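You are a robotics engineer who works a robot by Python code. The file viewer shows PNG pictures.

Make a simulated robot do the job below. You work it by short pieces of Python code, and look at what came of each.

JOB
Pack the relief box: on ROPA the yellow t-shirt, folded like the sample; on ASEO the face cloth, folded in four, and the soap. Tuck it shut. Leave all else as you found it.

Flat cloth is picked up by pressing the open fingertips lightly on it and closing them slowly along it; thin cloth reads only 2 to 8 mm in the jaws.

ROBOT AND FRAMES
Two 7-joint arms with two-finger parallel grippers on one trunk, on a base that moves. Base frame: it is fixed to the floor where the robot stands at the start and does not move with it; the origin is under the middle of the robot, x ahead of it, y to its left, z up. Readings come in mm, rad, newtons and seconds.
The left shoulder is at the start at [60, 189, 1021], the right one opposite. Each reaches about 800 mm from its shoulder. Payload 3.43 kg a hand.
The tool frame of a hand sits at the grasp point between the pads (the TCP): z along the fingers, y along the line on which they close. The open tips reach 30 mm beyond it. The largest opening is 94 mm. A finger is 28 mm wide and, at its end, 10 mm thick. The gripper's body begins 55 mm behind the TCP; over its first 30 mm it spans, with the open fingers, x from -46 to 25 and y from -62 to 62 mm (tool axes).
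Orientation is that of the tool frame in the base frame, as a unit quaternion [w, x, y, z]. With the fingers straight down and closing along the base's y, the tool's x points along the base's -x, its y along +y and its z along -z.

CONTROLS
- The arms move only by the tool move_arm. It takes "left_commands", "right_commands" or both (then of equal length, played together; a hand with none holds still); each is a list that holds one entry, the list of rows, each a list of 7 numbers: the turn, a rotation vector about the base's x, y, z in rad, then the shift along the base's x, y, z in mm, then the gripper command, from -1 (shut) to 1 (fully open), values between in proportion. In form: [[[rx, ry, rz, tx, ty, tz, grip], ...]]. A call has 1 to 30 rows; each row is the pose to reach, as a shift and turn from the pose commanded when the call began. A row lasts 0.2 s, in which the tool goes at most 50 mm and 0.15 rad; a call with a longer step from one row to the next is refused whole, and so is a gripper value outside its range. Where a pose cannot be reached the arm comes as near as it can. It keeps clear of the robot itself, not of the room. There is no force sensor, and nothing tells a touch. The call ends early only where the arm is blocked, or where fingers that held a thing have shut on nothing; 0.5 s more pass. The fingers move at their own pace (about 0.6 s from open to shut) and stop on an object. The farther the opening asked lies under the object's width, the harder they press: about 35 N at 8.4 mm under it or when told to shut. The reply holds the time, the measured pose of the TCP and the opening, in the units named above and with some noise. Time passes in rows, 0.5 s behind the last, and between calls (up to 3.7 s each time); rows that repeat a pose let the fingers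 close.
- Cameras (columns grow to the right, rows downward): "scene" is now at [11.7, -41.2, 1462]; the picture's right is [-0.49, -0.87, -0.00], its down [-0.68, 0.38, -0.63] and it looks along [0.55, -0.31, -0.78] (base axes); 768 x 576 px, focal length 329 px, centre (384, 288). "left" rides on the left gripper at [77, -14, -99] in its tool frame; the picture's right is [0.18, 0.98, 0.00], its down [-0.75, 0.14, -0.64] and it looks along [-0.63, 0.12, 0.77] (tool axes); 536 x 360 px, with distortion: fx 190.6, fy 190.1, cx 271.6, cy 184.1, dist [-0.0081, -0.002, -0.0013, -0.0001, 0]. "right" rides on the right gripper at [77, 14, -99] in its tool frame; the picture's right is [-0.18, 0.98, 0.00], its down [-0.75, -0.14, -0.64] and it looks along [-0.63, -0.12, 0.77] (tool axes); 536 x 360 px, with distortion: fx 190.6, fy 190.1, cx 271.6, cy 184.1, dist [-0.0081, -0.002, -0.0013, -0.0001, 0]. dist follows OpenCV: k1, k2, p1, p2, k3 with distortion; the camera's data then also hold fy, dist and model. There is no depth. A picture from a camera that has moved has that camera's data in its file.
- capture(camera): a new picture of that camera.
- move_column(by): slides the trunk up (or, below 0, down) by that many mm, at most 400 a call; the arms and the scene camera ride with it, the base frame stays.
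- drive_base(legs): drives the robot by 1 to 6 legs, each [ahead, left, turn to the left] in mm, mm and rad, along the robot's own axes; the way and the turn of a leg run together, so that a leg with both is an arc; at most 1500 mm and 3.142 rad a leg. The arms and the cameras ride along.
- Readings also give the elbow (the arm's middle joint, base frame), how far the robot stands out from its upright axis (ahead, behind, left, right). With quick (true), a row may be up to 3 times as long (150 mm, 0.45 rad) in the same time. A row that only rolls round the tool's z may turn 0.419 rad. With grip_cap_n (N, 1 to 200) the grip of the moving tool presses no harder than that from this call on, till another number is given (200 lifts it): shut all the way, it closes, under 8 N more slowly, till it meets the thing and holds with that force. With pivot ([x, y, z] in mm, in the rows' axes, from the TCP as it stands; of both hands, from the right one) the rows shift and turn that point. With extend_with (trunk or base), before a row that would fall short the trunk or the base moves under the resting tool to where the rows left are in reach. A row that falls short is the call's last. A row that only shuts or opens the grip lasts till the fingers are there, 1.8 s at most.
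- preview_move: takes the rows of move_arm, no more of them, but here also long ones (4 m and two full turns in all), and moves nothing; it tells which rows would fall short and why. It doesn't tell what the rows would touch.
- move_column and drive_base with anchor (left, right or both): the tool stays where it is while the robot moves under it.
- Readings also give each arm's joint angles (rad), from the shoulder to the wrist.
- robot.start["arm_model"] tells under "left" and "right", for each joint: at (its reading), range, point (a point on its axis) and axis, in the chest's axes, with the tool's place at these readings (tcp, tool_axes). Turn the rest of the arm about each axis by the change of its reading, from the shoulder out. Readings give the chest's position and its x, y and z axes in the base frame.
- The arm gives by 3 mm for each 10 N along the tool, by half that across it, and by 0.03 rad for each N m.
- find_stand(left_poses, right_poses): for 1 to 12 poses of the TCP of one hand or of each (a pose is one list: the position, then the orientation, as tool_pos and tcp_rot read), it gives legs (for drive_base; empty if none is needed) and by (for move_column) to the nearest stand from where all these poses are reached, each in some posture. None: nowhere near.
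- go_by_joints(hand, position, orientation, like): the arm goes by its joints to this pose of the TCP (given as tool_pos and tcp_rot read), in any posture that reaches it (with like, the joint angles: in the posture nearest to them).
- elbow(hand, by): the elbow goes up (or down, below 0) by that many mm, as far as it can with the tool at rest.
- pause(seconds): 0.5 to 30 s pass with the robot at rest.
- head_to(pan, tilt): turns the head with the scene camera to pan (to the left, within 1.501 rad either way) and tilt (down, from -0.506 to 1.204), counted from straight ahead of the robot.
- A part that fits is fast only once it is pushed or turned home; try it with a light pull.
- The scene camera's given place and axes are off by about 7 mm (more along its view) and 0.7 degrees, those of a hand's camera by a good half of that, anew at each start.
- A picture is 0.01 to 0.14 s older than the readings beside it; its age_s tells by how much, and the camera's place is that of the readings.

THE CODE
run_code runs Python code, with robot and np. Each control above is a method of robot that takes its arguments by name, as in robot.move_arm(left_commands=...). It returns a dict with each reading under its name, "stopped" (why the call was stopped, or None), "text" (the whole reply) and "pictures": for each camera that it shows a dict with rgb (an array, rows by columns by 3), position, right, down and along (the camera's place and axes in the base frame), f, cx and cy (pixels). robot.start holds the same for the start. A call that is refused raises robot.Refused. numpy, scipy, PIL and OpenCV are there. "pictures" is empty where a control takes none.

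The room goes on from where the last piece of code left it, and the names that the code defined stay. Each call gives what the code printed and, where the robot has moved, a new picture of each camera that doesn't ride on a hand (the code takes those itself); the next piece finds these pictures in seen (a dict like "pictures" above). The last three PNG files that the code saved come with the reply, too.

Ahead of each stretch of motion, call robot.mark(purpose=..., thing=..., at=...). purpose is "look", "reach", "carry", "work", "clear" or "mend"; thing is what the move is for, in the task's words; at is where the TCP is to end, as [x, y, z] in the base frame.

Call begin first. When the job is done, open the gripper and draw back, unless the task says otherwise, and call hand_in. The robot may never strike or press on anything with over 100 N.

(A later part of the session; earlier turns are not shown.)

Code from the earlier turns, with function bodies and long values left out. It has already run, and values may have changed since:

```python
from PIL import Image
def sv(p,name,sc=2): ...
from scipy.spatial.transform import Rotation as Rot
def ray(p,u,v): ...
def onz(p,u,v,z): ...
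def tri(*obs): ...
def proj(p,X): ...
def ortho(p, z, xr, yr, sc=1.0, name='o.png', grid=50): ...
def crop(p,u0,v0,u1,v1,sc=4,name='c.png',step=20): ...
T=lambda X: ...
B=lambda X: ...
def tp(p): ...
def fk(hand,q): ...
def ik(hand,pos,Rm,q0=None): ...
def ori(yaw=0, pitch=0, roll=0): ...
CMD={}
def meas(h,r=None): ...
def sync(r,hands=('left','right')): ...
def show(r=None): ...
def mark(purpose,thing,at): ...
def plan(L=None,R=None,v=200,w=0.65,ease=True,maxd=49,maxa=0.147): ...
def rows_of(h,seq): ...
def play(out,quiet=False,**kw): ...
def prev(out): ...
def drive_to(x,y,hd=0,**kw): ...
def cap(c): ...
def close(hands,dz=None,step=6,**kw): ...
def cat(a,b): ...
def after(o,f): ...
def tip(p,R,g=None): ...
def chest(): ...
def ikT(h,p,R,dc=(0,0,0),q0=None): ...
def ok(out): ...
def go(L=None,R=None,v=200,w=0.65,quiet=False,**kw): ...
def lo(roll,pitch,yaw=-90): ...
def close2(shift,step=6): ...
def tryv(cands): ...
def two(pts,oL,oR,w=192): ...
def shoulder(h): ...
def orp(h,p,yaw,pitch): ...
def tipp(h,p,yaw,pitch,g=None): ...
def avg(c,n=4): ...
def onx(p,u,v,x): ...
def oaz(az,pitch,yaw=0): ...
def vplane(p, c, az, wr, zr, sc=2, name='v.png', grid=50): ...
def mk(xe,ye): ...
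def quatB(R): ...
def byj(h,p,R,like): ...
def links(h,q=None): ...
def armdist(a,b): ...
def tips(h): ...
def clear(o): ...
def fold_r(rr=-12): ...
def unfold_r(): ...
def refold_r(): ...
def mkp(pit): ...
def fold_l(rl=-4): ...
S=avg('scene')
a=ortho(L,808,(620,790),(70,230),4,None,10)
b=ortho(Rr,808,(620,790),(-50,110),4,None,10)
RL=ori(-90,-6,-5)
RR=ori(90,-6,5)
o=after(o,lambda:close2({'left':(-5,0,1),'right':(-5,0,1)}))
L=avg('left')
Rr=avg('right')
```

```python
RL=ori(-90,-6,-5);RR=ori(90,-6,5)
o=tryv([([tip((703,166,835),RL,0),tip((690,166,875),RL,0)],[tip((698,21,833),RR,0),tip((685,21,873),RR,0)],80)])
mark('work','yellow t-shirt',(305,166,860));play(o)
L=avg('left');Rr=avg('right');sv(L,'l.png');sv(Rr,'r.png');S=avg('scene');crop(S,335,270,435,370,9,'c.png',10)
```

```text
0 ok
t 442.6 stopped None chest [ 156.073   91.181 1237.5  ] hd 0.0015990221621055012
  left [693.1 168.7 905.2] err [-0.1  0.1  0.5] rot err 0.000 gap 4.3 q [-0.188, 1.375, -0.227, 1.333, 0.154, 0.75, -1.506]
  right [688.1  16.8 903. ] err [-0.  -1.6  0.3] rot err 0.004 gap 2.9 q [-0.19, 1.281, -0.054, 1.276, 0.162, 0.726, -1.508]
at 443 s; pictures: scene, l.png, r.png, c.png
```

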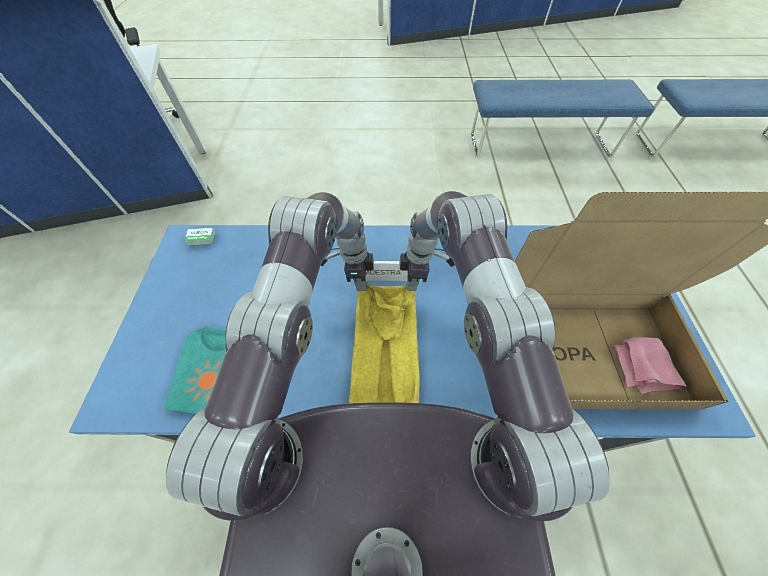

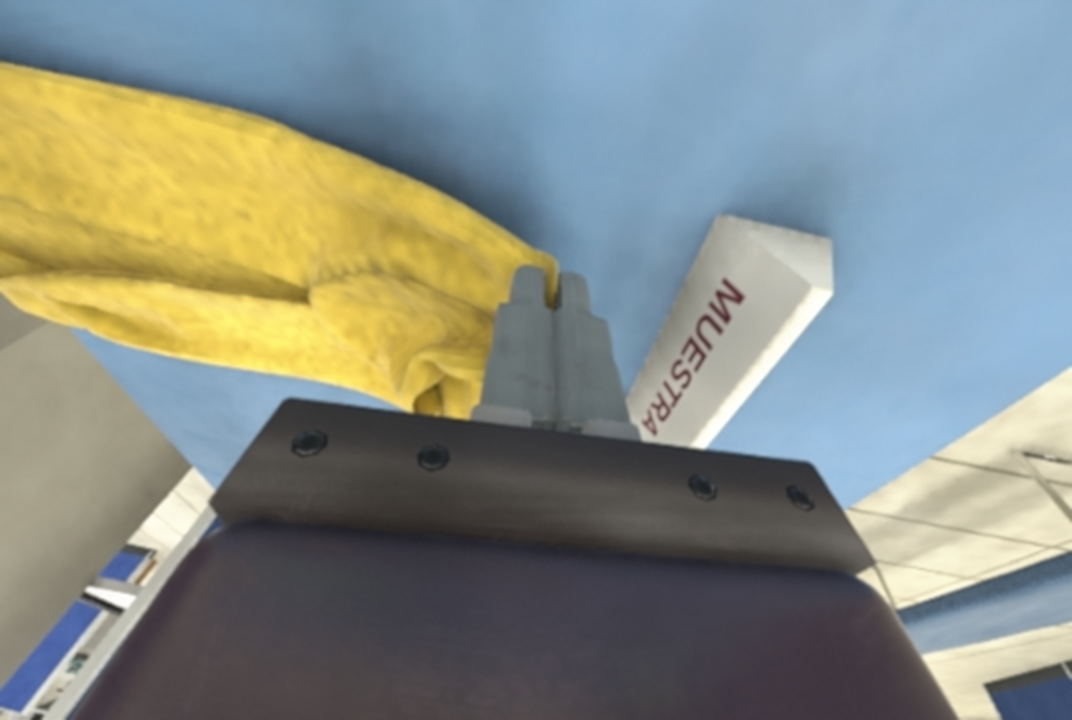

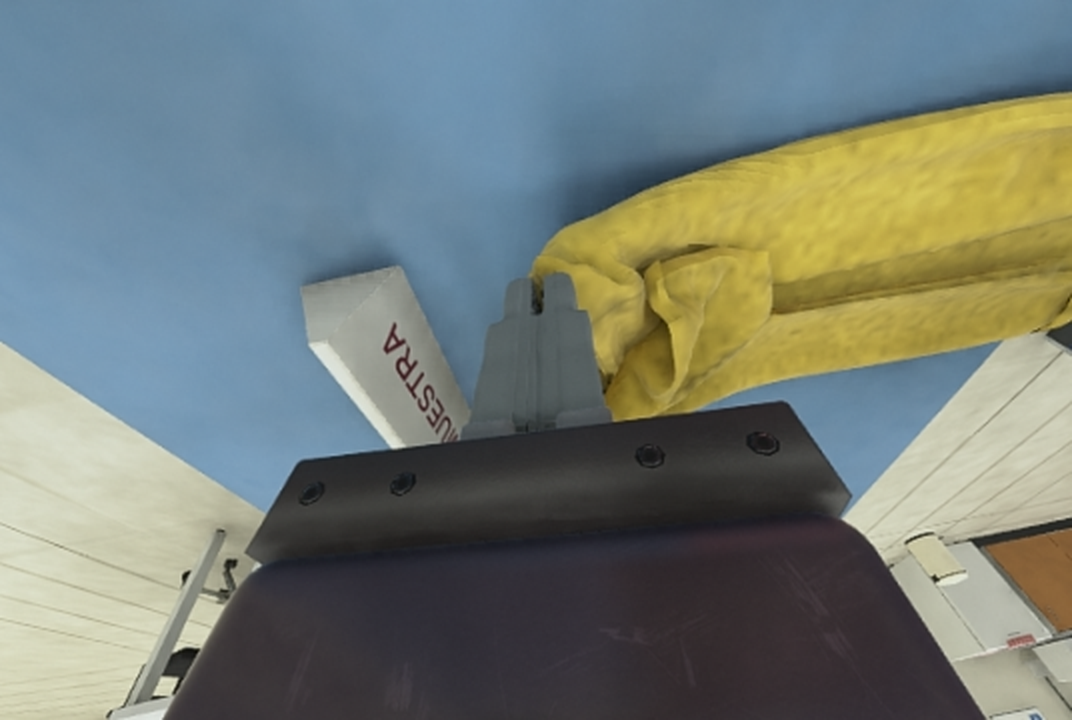

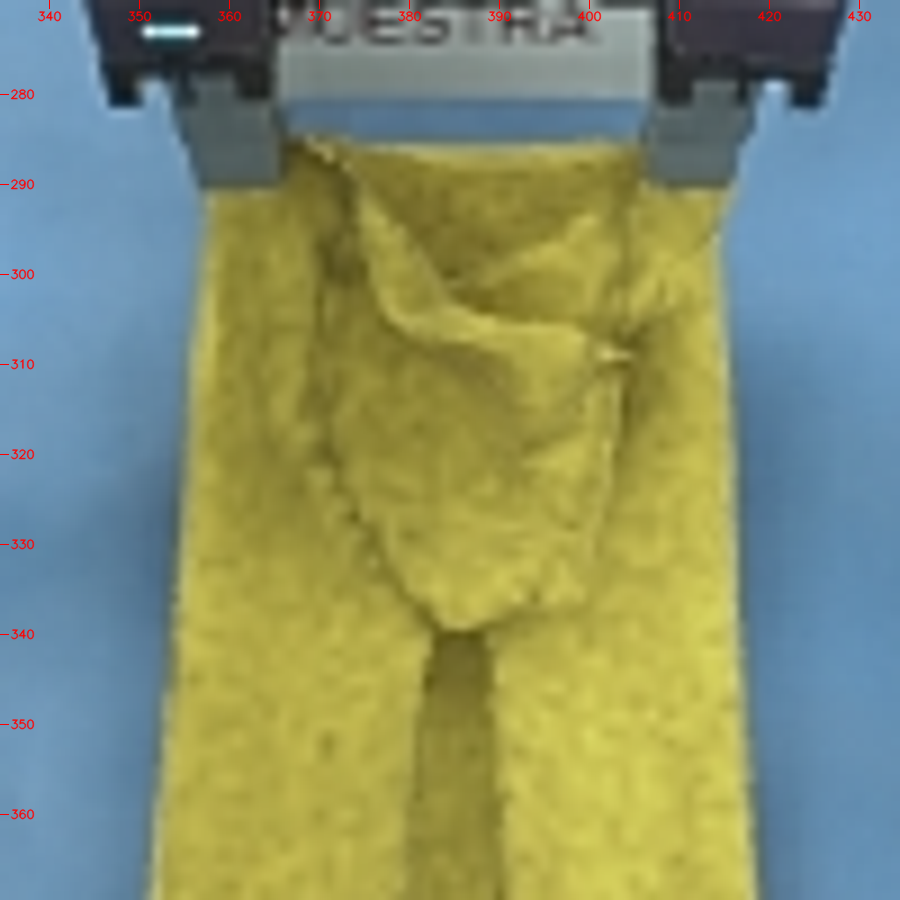

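```python
RL=ori(-90,0,-5);RR=ori(90,0,5)
o=tryv([([tip((655,166,935),ori(-90,-3,-5),0),tip((592,166,985),RL,0)],[tip((650,21,933),ori(90,-3,5),0),tip((587,21,983),RR,0)],140)])
play(o)
y0={h:tips(h) for h in CMD}
drive_to(-35,92)
print(np.round(tips('left')),np.round(tips('right')))
Lk=[tip((352,166,942),ori(-90,7,-5),0),tip((314,166,885),ori(-90,15,-5),0),tip((298,166,848),ori(-90,20,-5),0)]
Rk=[tip((347,21,940),ori(90,7,5),0),tip((309,21,883),ori(90,15,5),0),tip((293,21,846),ori(90,20,5),0)]
o=tryv([(Lk,Rk,130)])
if o: clear(o)
L=avg('left');Rr=avg('right');sv(L,'l.png');sv(Rr,'r.png');S=avg('scene');crop(S,320,250,450,390,7,'c.png',10)
```

```text
0 ok
t 444.4 stopped None chest [ 155.011   91.003 1237.5  ] hd 0.0015990221621055012
  left [ 592.6  169.4 1014.8] err [ 0.6  0.8 -0.1] rot err 0.006 gap 4.3 q [-0.243, 0.808, -0.126, 2.011, 0.206, 0.44, -1.522]
  right [ 587.6   17.  1012.8] err [ 0.6 -1.4 -0.1] rot err 0.001 gap 2.9 q [-0.251, 0.696, 0.082, 1.925, 0.208, 0.422, -1.506]
t 446.6 stopped None chest [ -28.171   92.    1237.5  ] hd -0.0014009778378945015
  left [ 409.8  168.6 1015.1] err [0. 0. 0.] rot err 0.000 gap 4.3 q [-0.243, 0.806, -0.124, 2.014, 0.208, 0.433, -1.522]
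  right [ 404.1   16.7 1013.1] err [0. 0. 0.] rot err 0.000 gap 2.9 q [-0.253, 0.698, 0.082, 1.923, 0.208, 0.422, -1.504]
[410. 166. 985.] [404.  19. 983.]
0 ok
[(152, np.float64(0.79), np.float64(0.67)), (151, np.float64(0.75), np.float64(0.63)), (150, np.float64(0.49), np.float64(0.42)), (150, np.float64(0.22), np.float64(0.19)), (150, np.float64(0.02), np.float64(0.19)), (150, np.float64(-0.1), np.float64(0.24)), (150, np.float64(0.01), np.float64(0.3)), (150, np.float64(0.07), np.float64(0.34))]
at 448 s; pictures: scene, l.png, r.png, c.png
```

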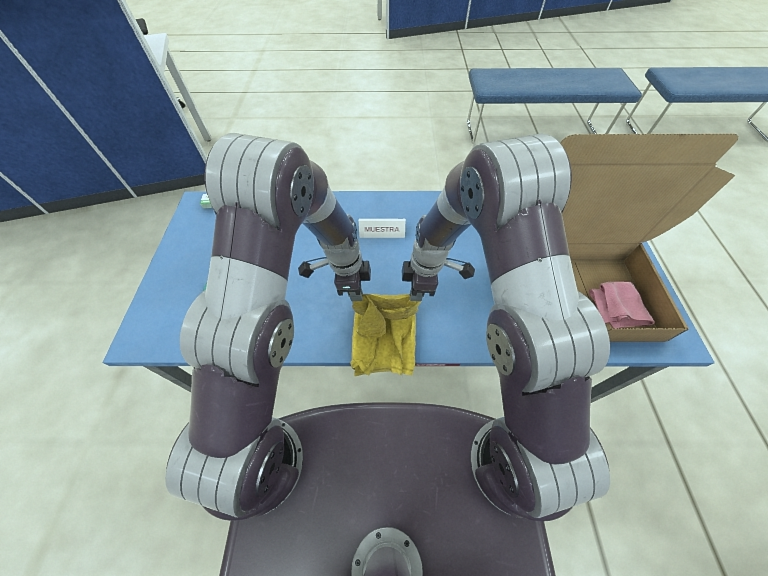

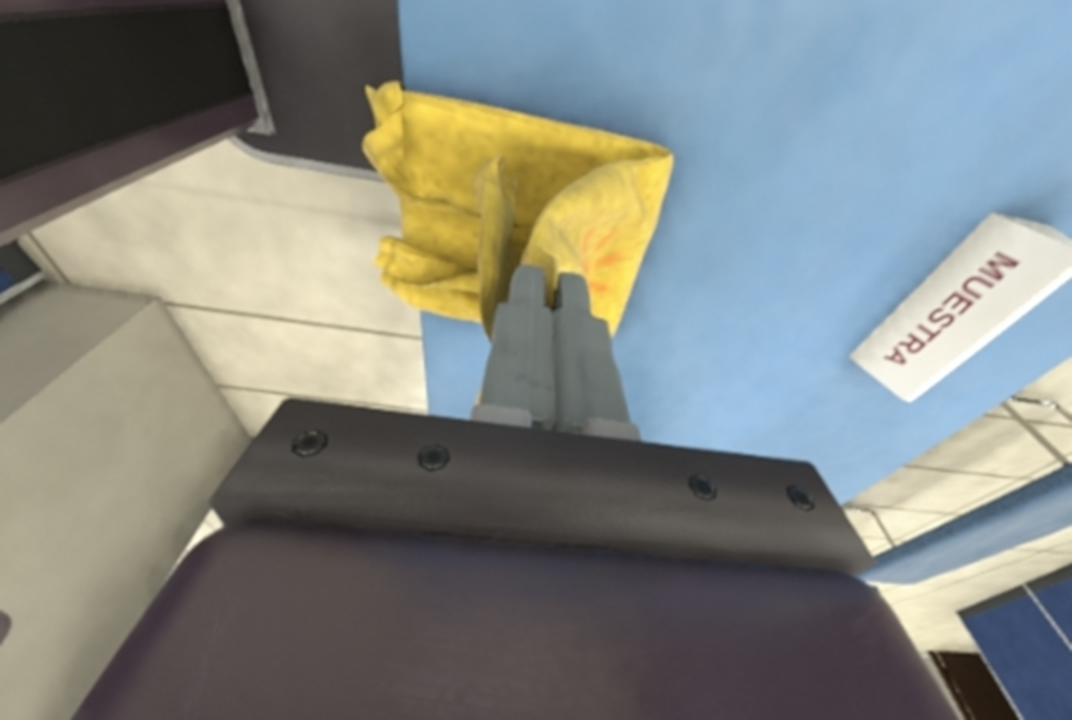

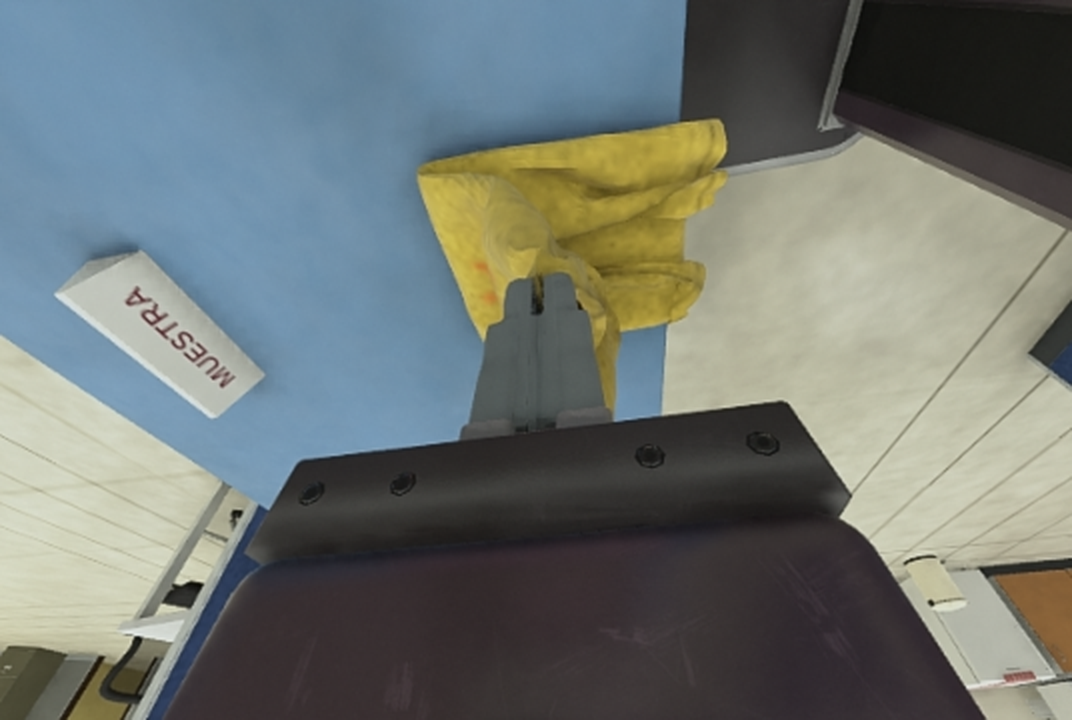

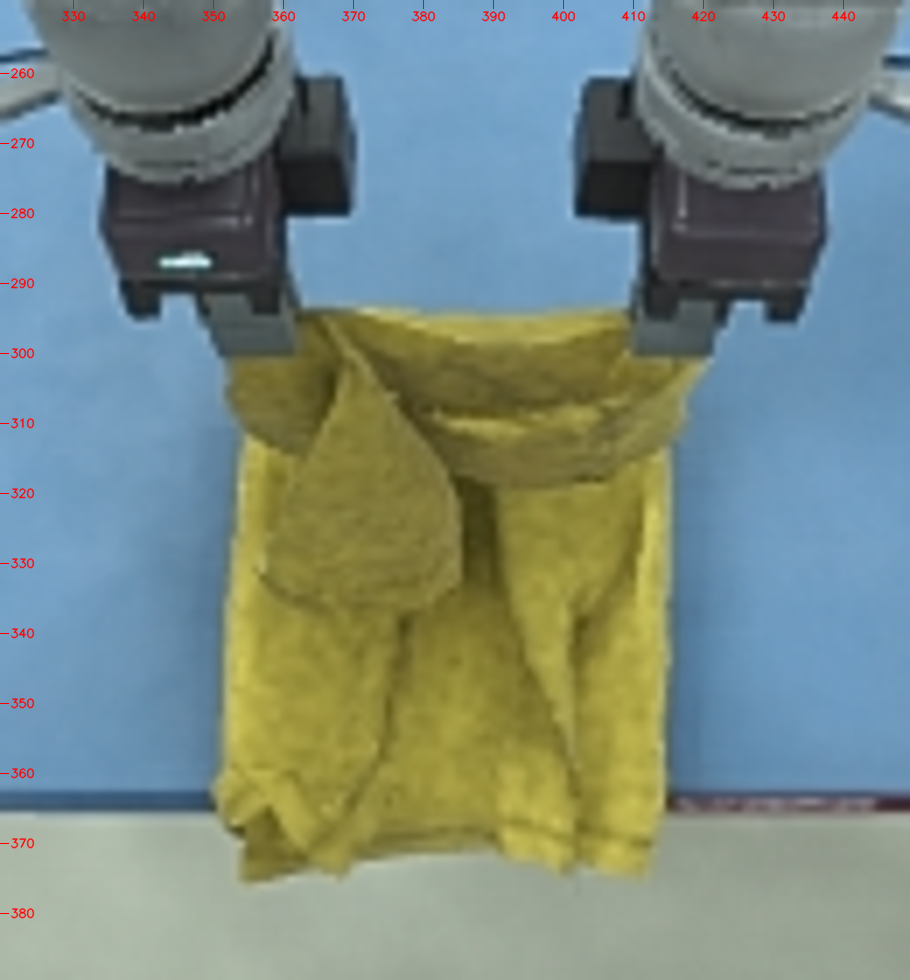

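```python
play(o)
L=avg('left');Rr=avg('right');sv(L,'l.png');sv(Rr,'r.png');S=avg('scene');ortho(S,820,(230,560),(-60,240),3,'o.png',20)
```

```text
t 450.4 stopped None chest [ -29.191   92.017 1235.9  ] hd -0.0014009778378945015
  left [287.4 168.4 875.8] err [-0.3 -0.1 -0.3] rot err 0.002 gap 4.3 q [-0.476, 0.098, 1.613, 1.405, 0.267, -0.337, -1.346]
  right [282.4  18.8 873.7] err [-0.4  0.2 -0.4] rot err 0.003 gap 2.9 q [-0.499, 0.113, 1.604, 1.417, 0.265, -0.356, -1.326]
at 452 s; pictures: scene, l.png, r.png, o.png
```

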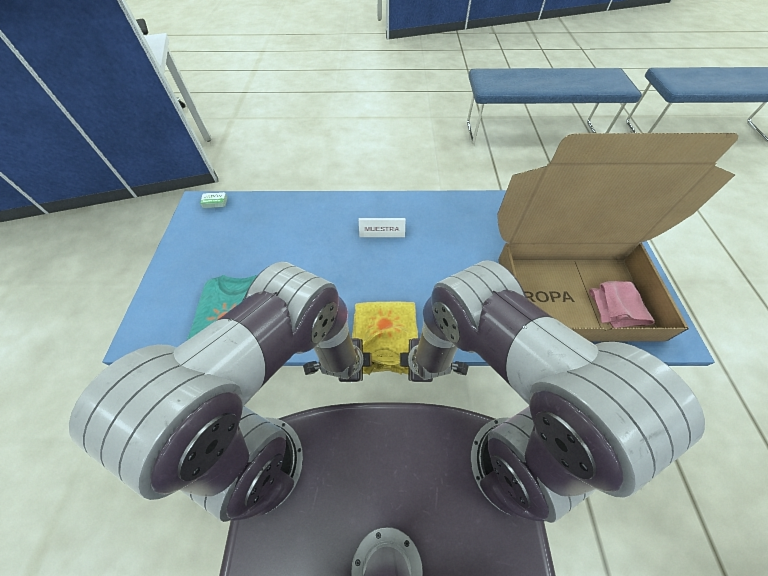

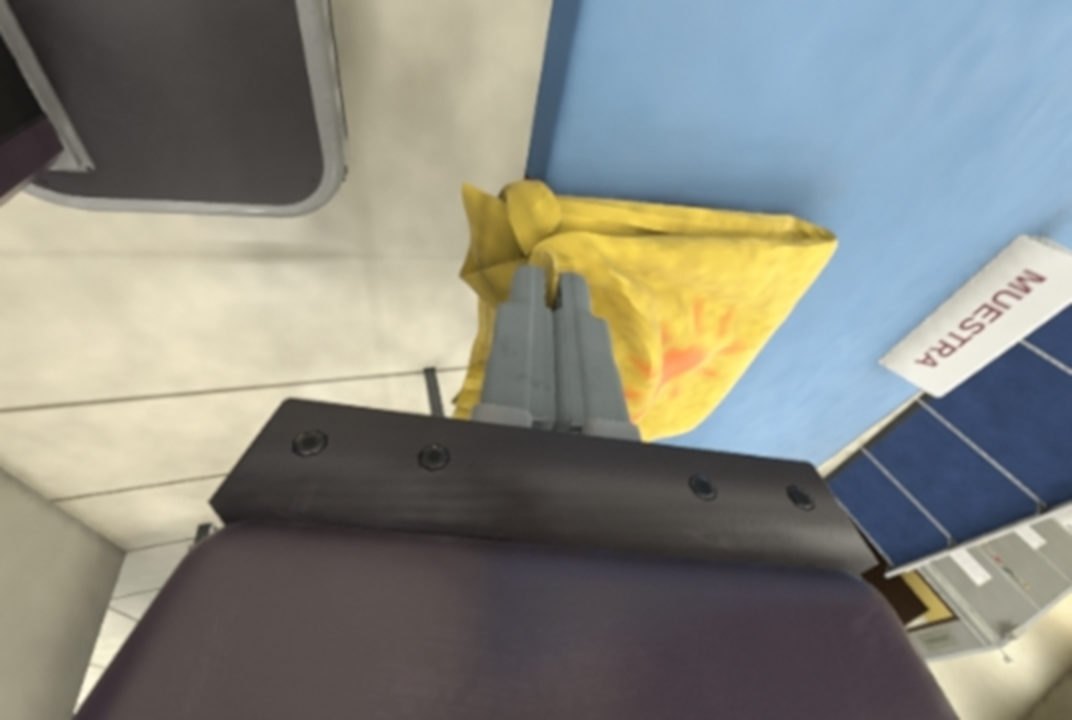

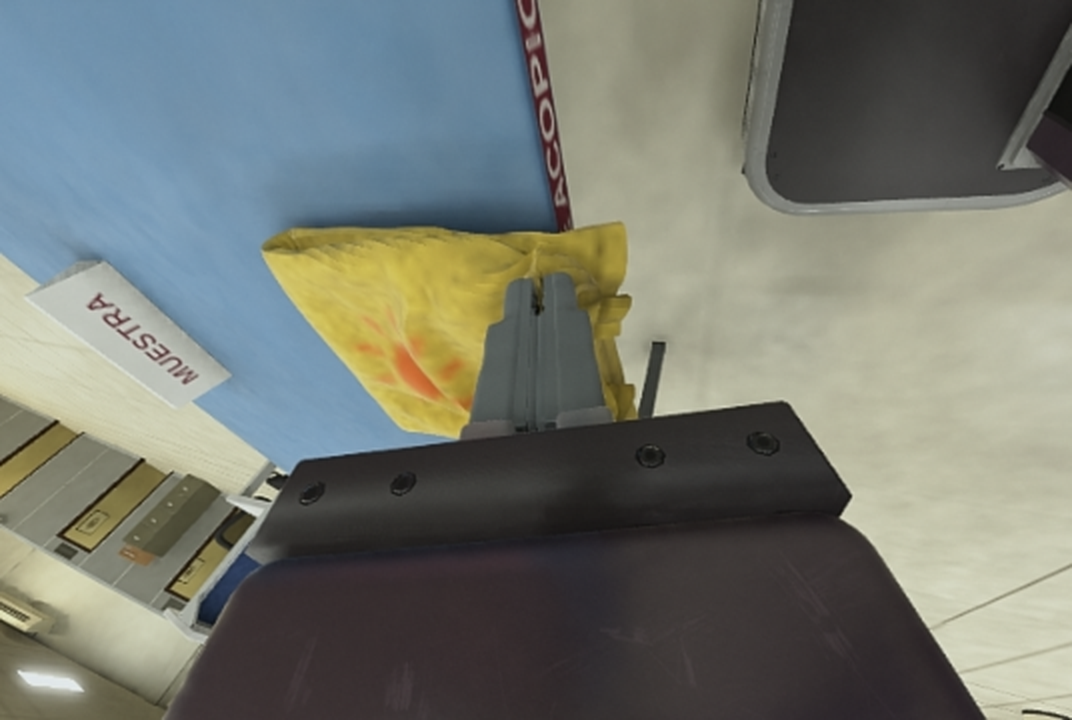

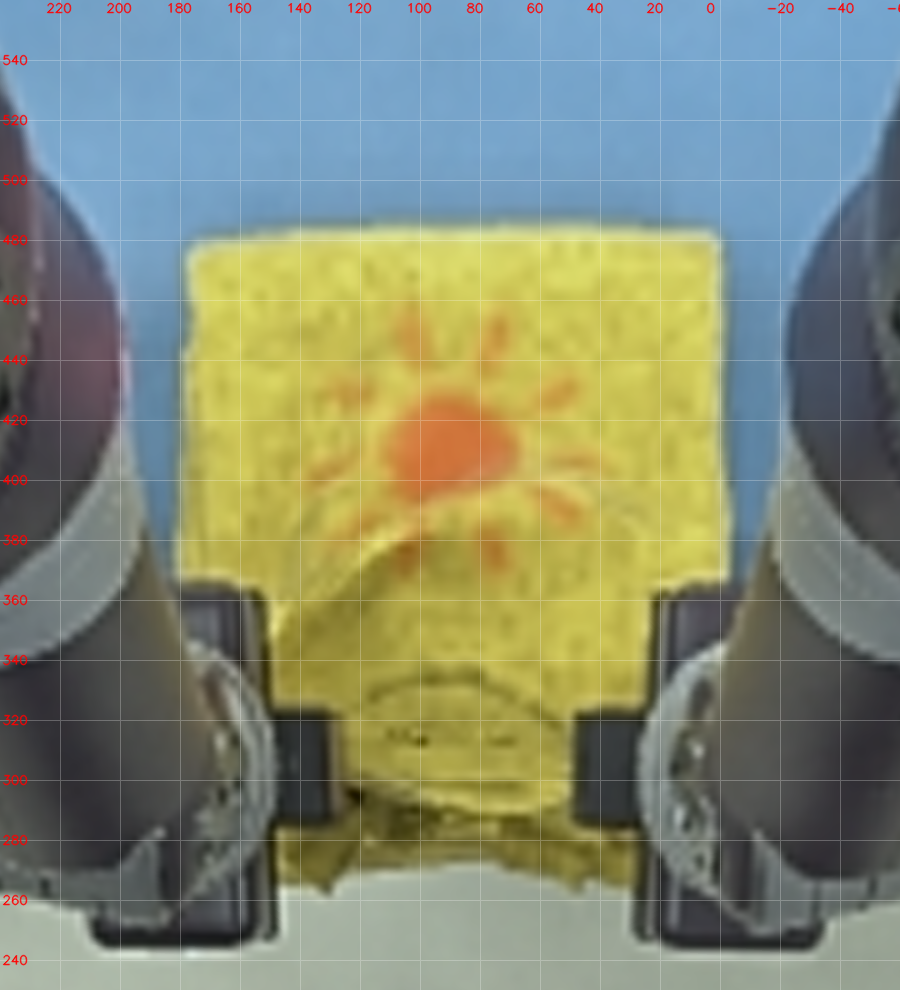

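```python
RL=ori(-90,20,-5);RR=ori(90,20,5)
Lk=[tip((292,167,829),RL,0),tip((291,167,829),RL,18)];Rk=[tip((287,20,826),RR,0),tip((286,20,826),RR,18)]
o=tryv([(Lk,Rk,[50,3])])
play(o)
mark('clear','yellow t-shirt',(140,167,857))
drive_to(-175,90)
L=avg('left');Rr=avg('right');sv(L,'l.png');sv(Rr,'r.png');S=avg('scene');ortho(S,820,(230,560),(-60,240),3,'o.png',20)
```

```text
0 ok
t 461.8 stopped None chest [ -28.855   92.149 1240.3  ] hd -0.0014009778378945015
  left [280.9 169.5 856.9] err [ 0.2  0.1 -0.2] rot err 0.005 gap 18.2 q [-0.487, 0.258, 1.557, 1.391, 0.225, -0.421, -1.29]
  right [275.5  17.6 854.2] err [-0.2  0.   0.1] rot err 0.004 gap 18.0 q [-0.51, 0.271, 1.56, 1.389, 0.227, -0.435, -1.272]
t 463.7 stopped None chest [-175.661   91.468 1240.1  ] hd -0.0034009778378945033
  left [134.4 168.9 857.4] err [0. 0. 0.] rot err 0.000 gap 18.2 q [-0.487, 0.258, 1.557, 1.391, 0.227, -0.421, -1.29]
  right [129.3  17.1 854.4] err [0. 0. 0.] rot err 0.000 gap 17.8 q [-0.51, 0.271, 1.56, 1.389, 0.227, -0.436, -1.272]
at 464 s; pictures: scene, l.png, r.png, o.png
```

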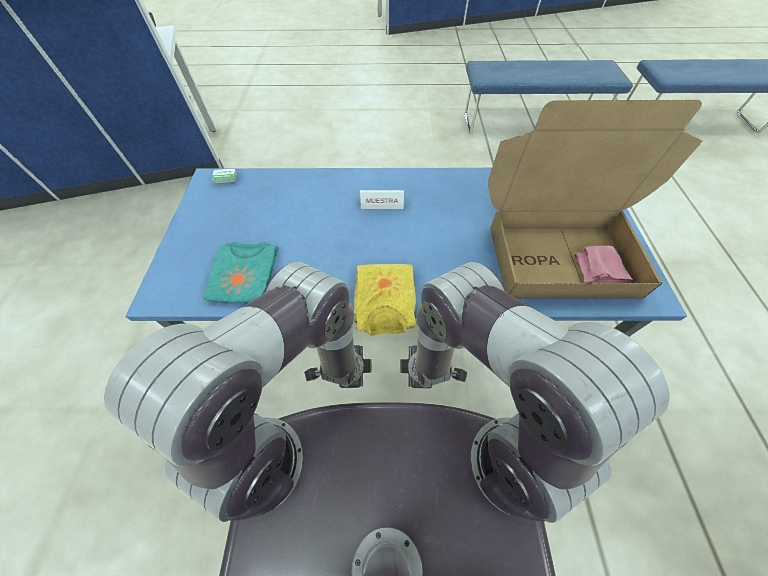

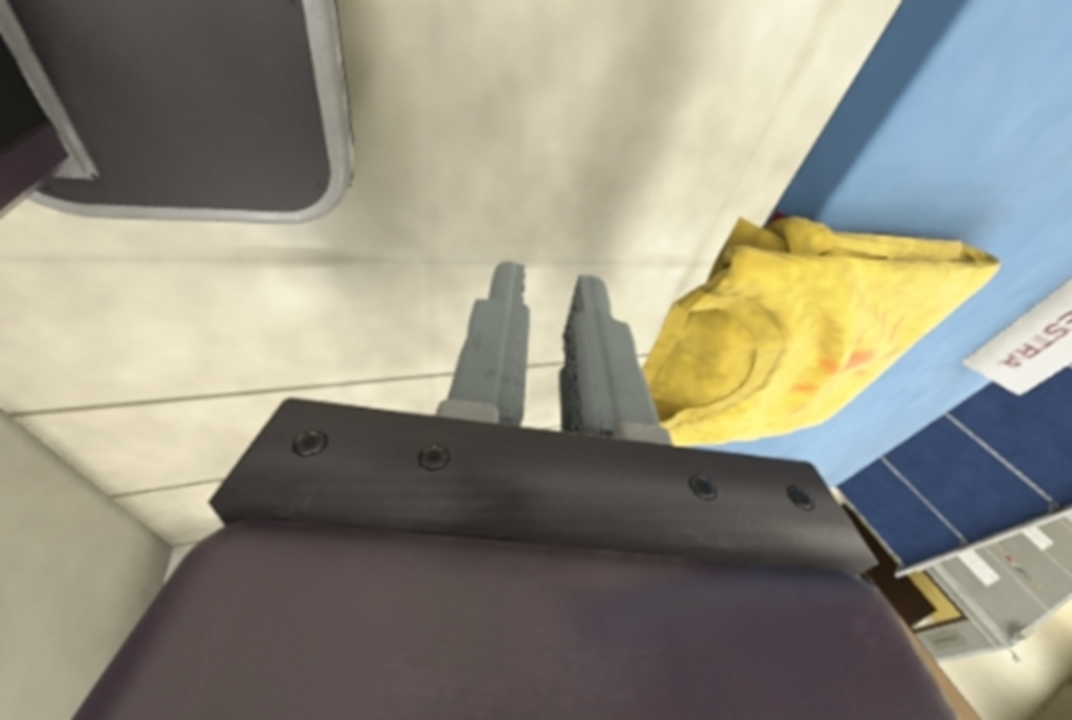

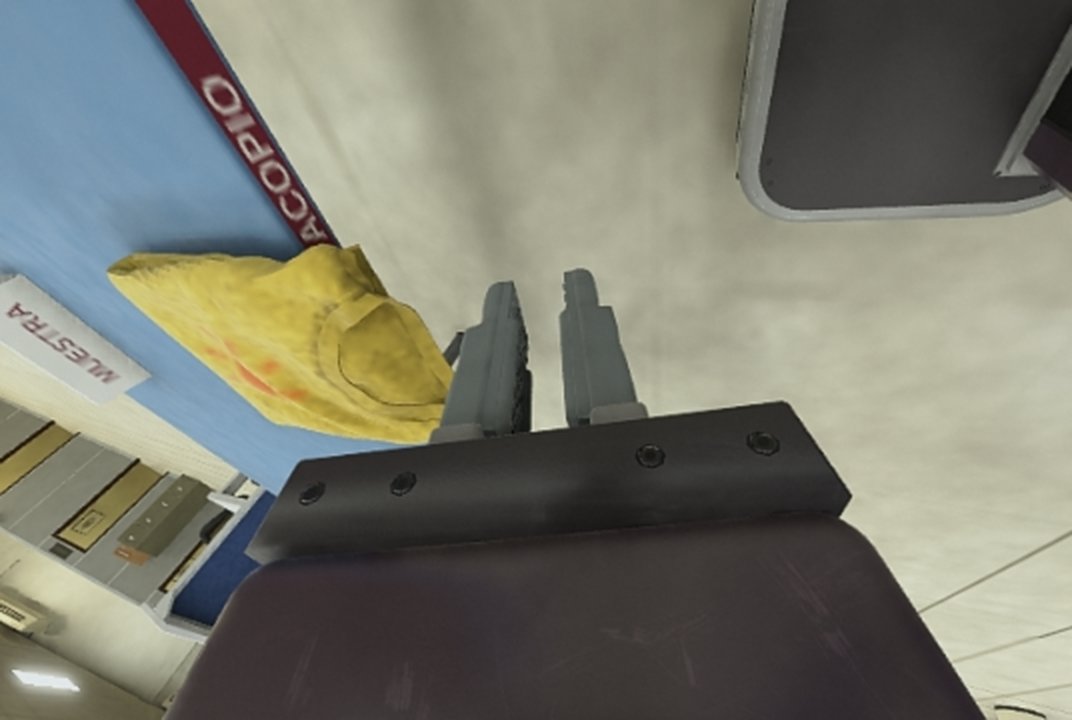

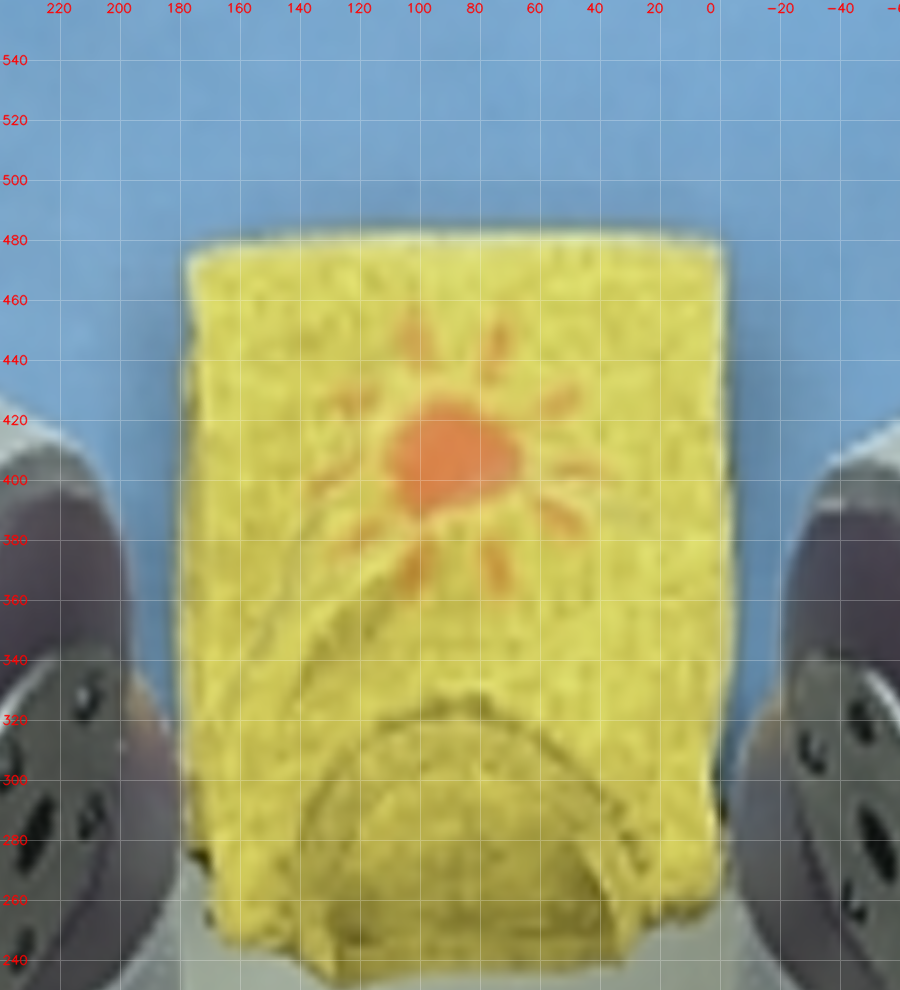

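```python
a=ortho(S,820,(320,620),(420,680),3,None,20);b=ortho(S,820,(210,510),(-40,220),3,None,20);Image.fromarray(np.hstack([a,b])).save('o2.png')
def osw(h,pitch,splay):
    s=1 if h=='left' else -1
    return Rot.from_euler('y',-pitch,degrees=True).as_matrix()@ori(-90*s,0,-splay*s)
o=tryv([([tip((175,160,822),osw('left',55,8),60),tip((205,160,806),osw('left',86,10),84)],[tip((170,17,820),osw('right',55,8),60),tip((200,17,804),osw('right',86,10),84)],150)])
clear(o)
mark('reach','yellow t-shirt',o['left'][-1][0]);play(o)
L=avg('left');Rr=avg('right');sv(L,'l.png');sv(Rr,'r.png')
```

```text
0 preview (9 rows): left hand would fall short: row 4 (row 4: the arm would meet the robot's body; short by 5.0 mm and 0.105 rad; the last pose is in reach with the trunk moved by -100.0 mm; with extend_with the robot looks for a place from which the rows are in
Traceback (most recent call last):
  File "code170", line 6, in <module>
    clear(o)
    ~~~~~^^^
  File "code135", line 4, in clear
    N=len(next(iter(o.values())))
                    ^^^^^^^^
AttributeError: 'NoneType' object has no attribute 'values'
at 464 s; pictures: scene, o2.png
```

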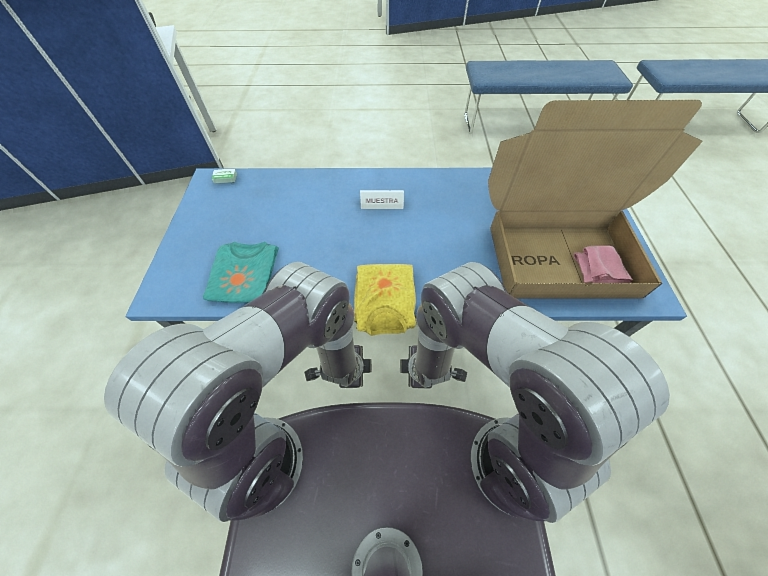

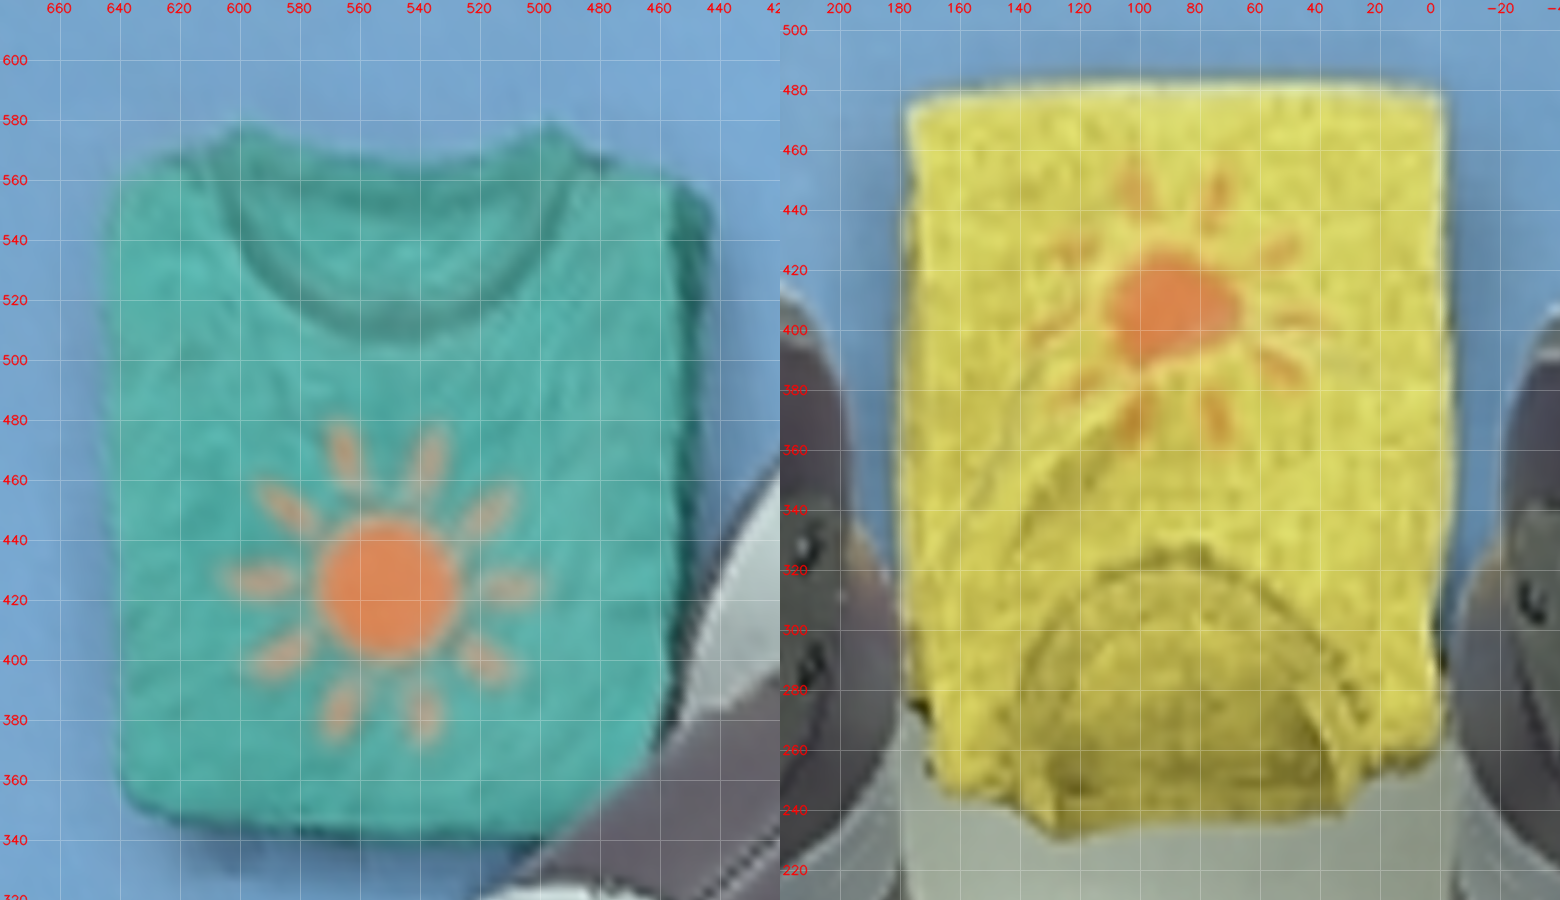

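```python
mark('reach','yellow t-shirt',(175,165,808))
drive_to(-265,90)
r=robot.move_column(by=-90);sync(r);show(r)
o=tryv([([tip((140,160,790),osw('left',50,8),60),tip((205,160,806),osw('left',86,10),84)],[tip((135,17,788),osw('right',50,8),60),tip((200,17,804),osw('right',86,10),84)],150)])
if o:
    clear(o);play(o)
L=avg('left');Rr=avg('right');sv(L,'l.png');sv(Rr,'r.png')
```

```text
t 465.4 stopped None chest [-262.255   92.823 1240.   ] hd 0.002599022162105502
  left [ 46.9 171.7 857.1] err [0. 0. 0.] rot err 0.000 gap 18.2 q [-0.487, 0.258, 1.557, 1.391, 0.227, -0.421, -1.29]
  right [ 42.6  19.6 854.1] err [0. 0. 0.] rot err 0.000 gap 17.8 q [-0.51, 0.271, 1.56, 1.389, 0.227, -0.435, -1.272]
t 467.2 stopped None chest [-262.255   92.823 1155.2  ] hd 0.002599022162105502
  left [ 46.9 171.7 767.4] err [0. 0. 0.] rot err 0.000 gap 18.2 q [-0.487, 0.267, 1.578, 1.356, 0.229, -0.417, -1.292]
  right [ 42.8  19.7 764.2] err [0. 0. 0.] rot err 0.000 gap 17.8 q [-0.51, 0.284, 1.576, 1.358, 0.227, -0.435, -1.274]
0 ok
[(152, np.float64(0.25), np.float64(0.26)), (151, np.float64(0.22), np.float64(0.22)), (151, np.float64(0.22), np.float64(0.23)), (151, np.float64(0.3), np.float64(0.31)), (152, np.float64(0.43), np.float64(0.44)), (152, np.float64(0.57), np.float64(0.58)), (153, np.float64(0.72), np.float64(0.73)), (153, np.float64(0.89), np.float64(0.9)), (154, np.float64(0.97), np.float64(0.98))]
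t 469.6 stopped None chest [-261.864   92.738 1151.7  ] hd 0.002599022162105502
  left [175.7 165.4 807.4] err [ 0.2  0.2 -0.7] rot err 0.004 gap 84.2 q [-0.433, 1.007, 1.415, 0.911, 0.255, -1.689, -1.513]
  right [170.3  11.7 806.3] err [-0.2 -0.1  0.2] rot err 0.006 gap 84.7 q [-0.391, 1.009, 1.44, 0.908, 0.218, -1.716, -1.517]
at 470 s; pictures: scene, l.png, r.png
```

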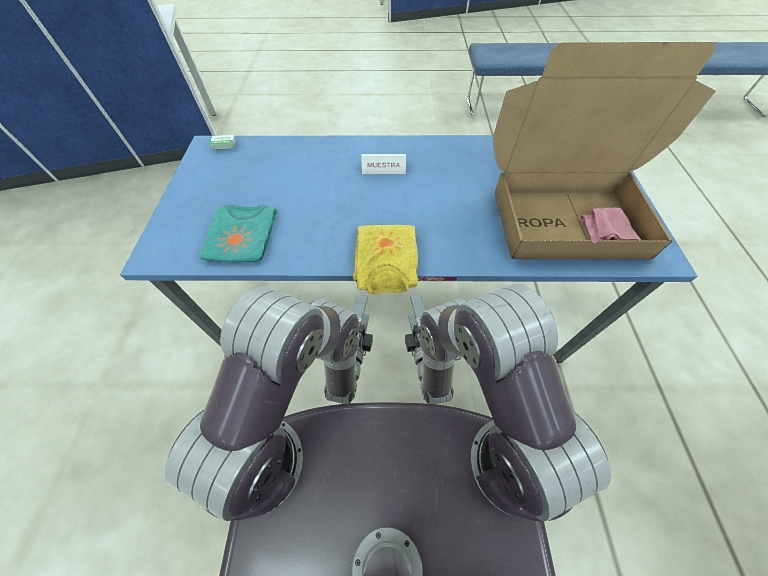

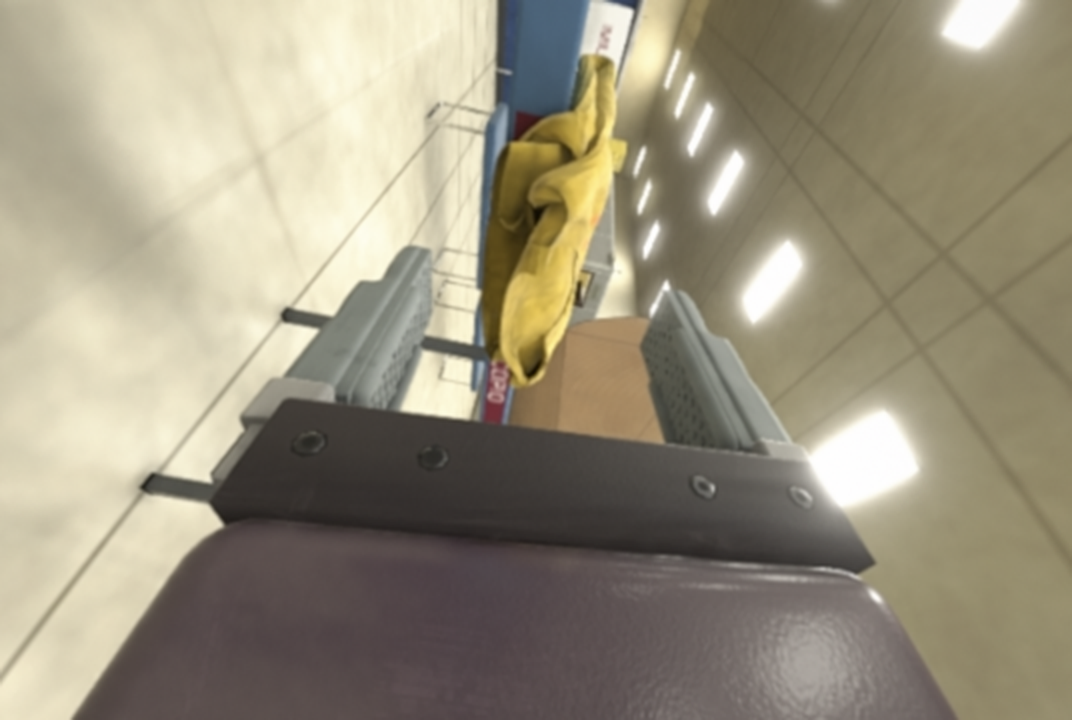

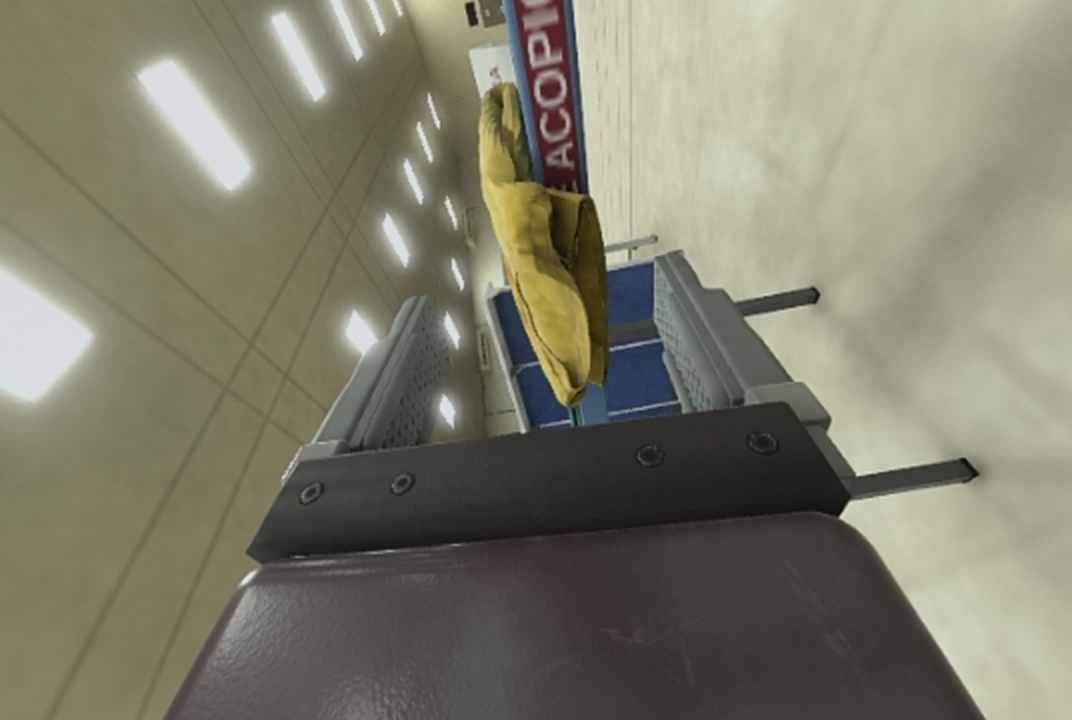

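```python
a=vplane(L,(275,90),0,(-130,130),(740,870),4,None,10);b=vplane(Rr,(275,90),0,(-130,130),(740,870),4,None,10);Image.fromarray(np.vstack([a,b])).save('v.png')
crop(L,225,15,325,205,6,'l.png',10);crop(Rr,225,30,325,220,6,'r.png',10)
```

```text
at 470 s; pictures: v.png, l.png, r.png
```

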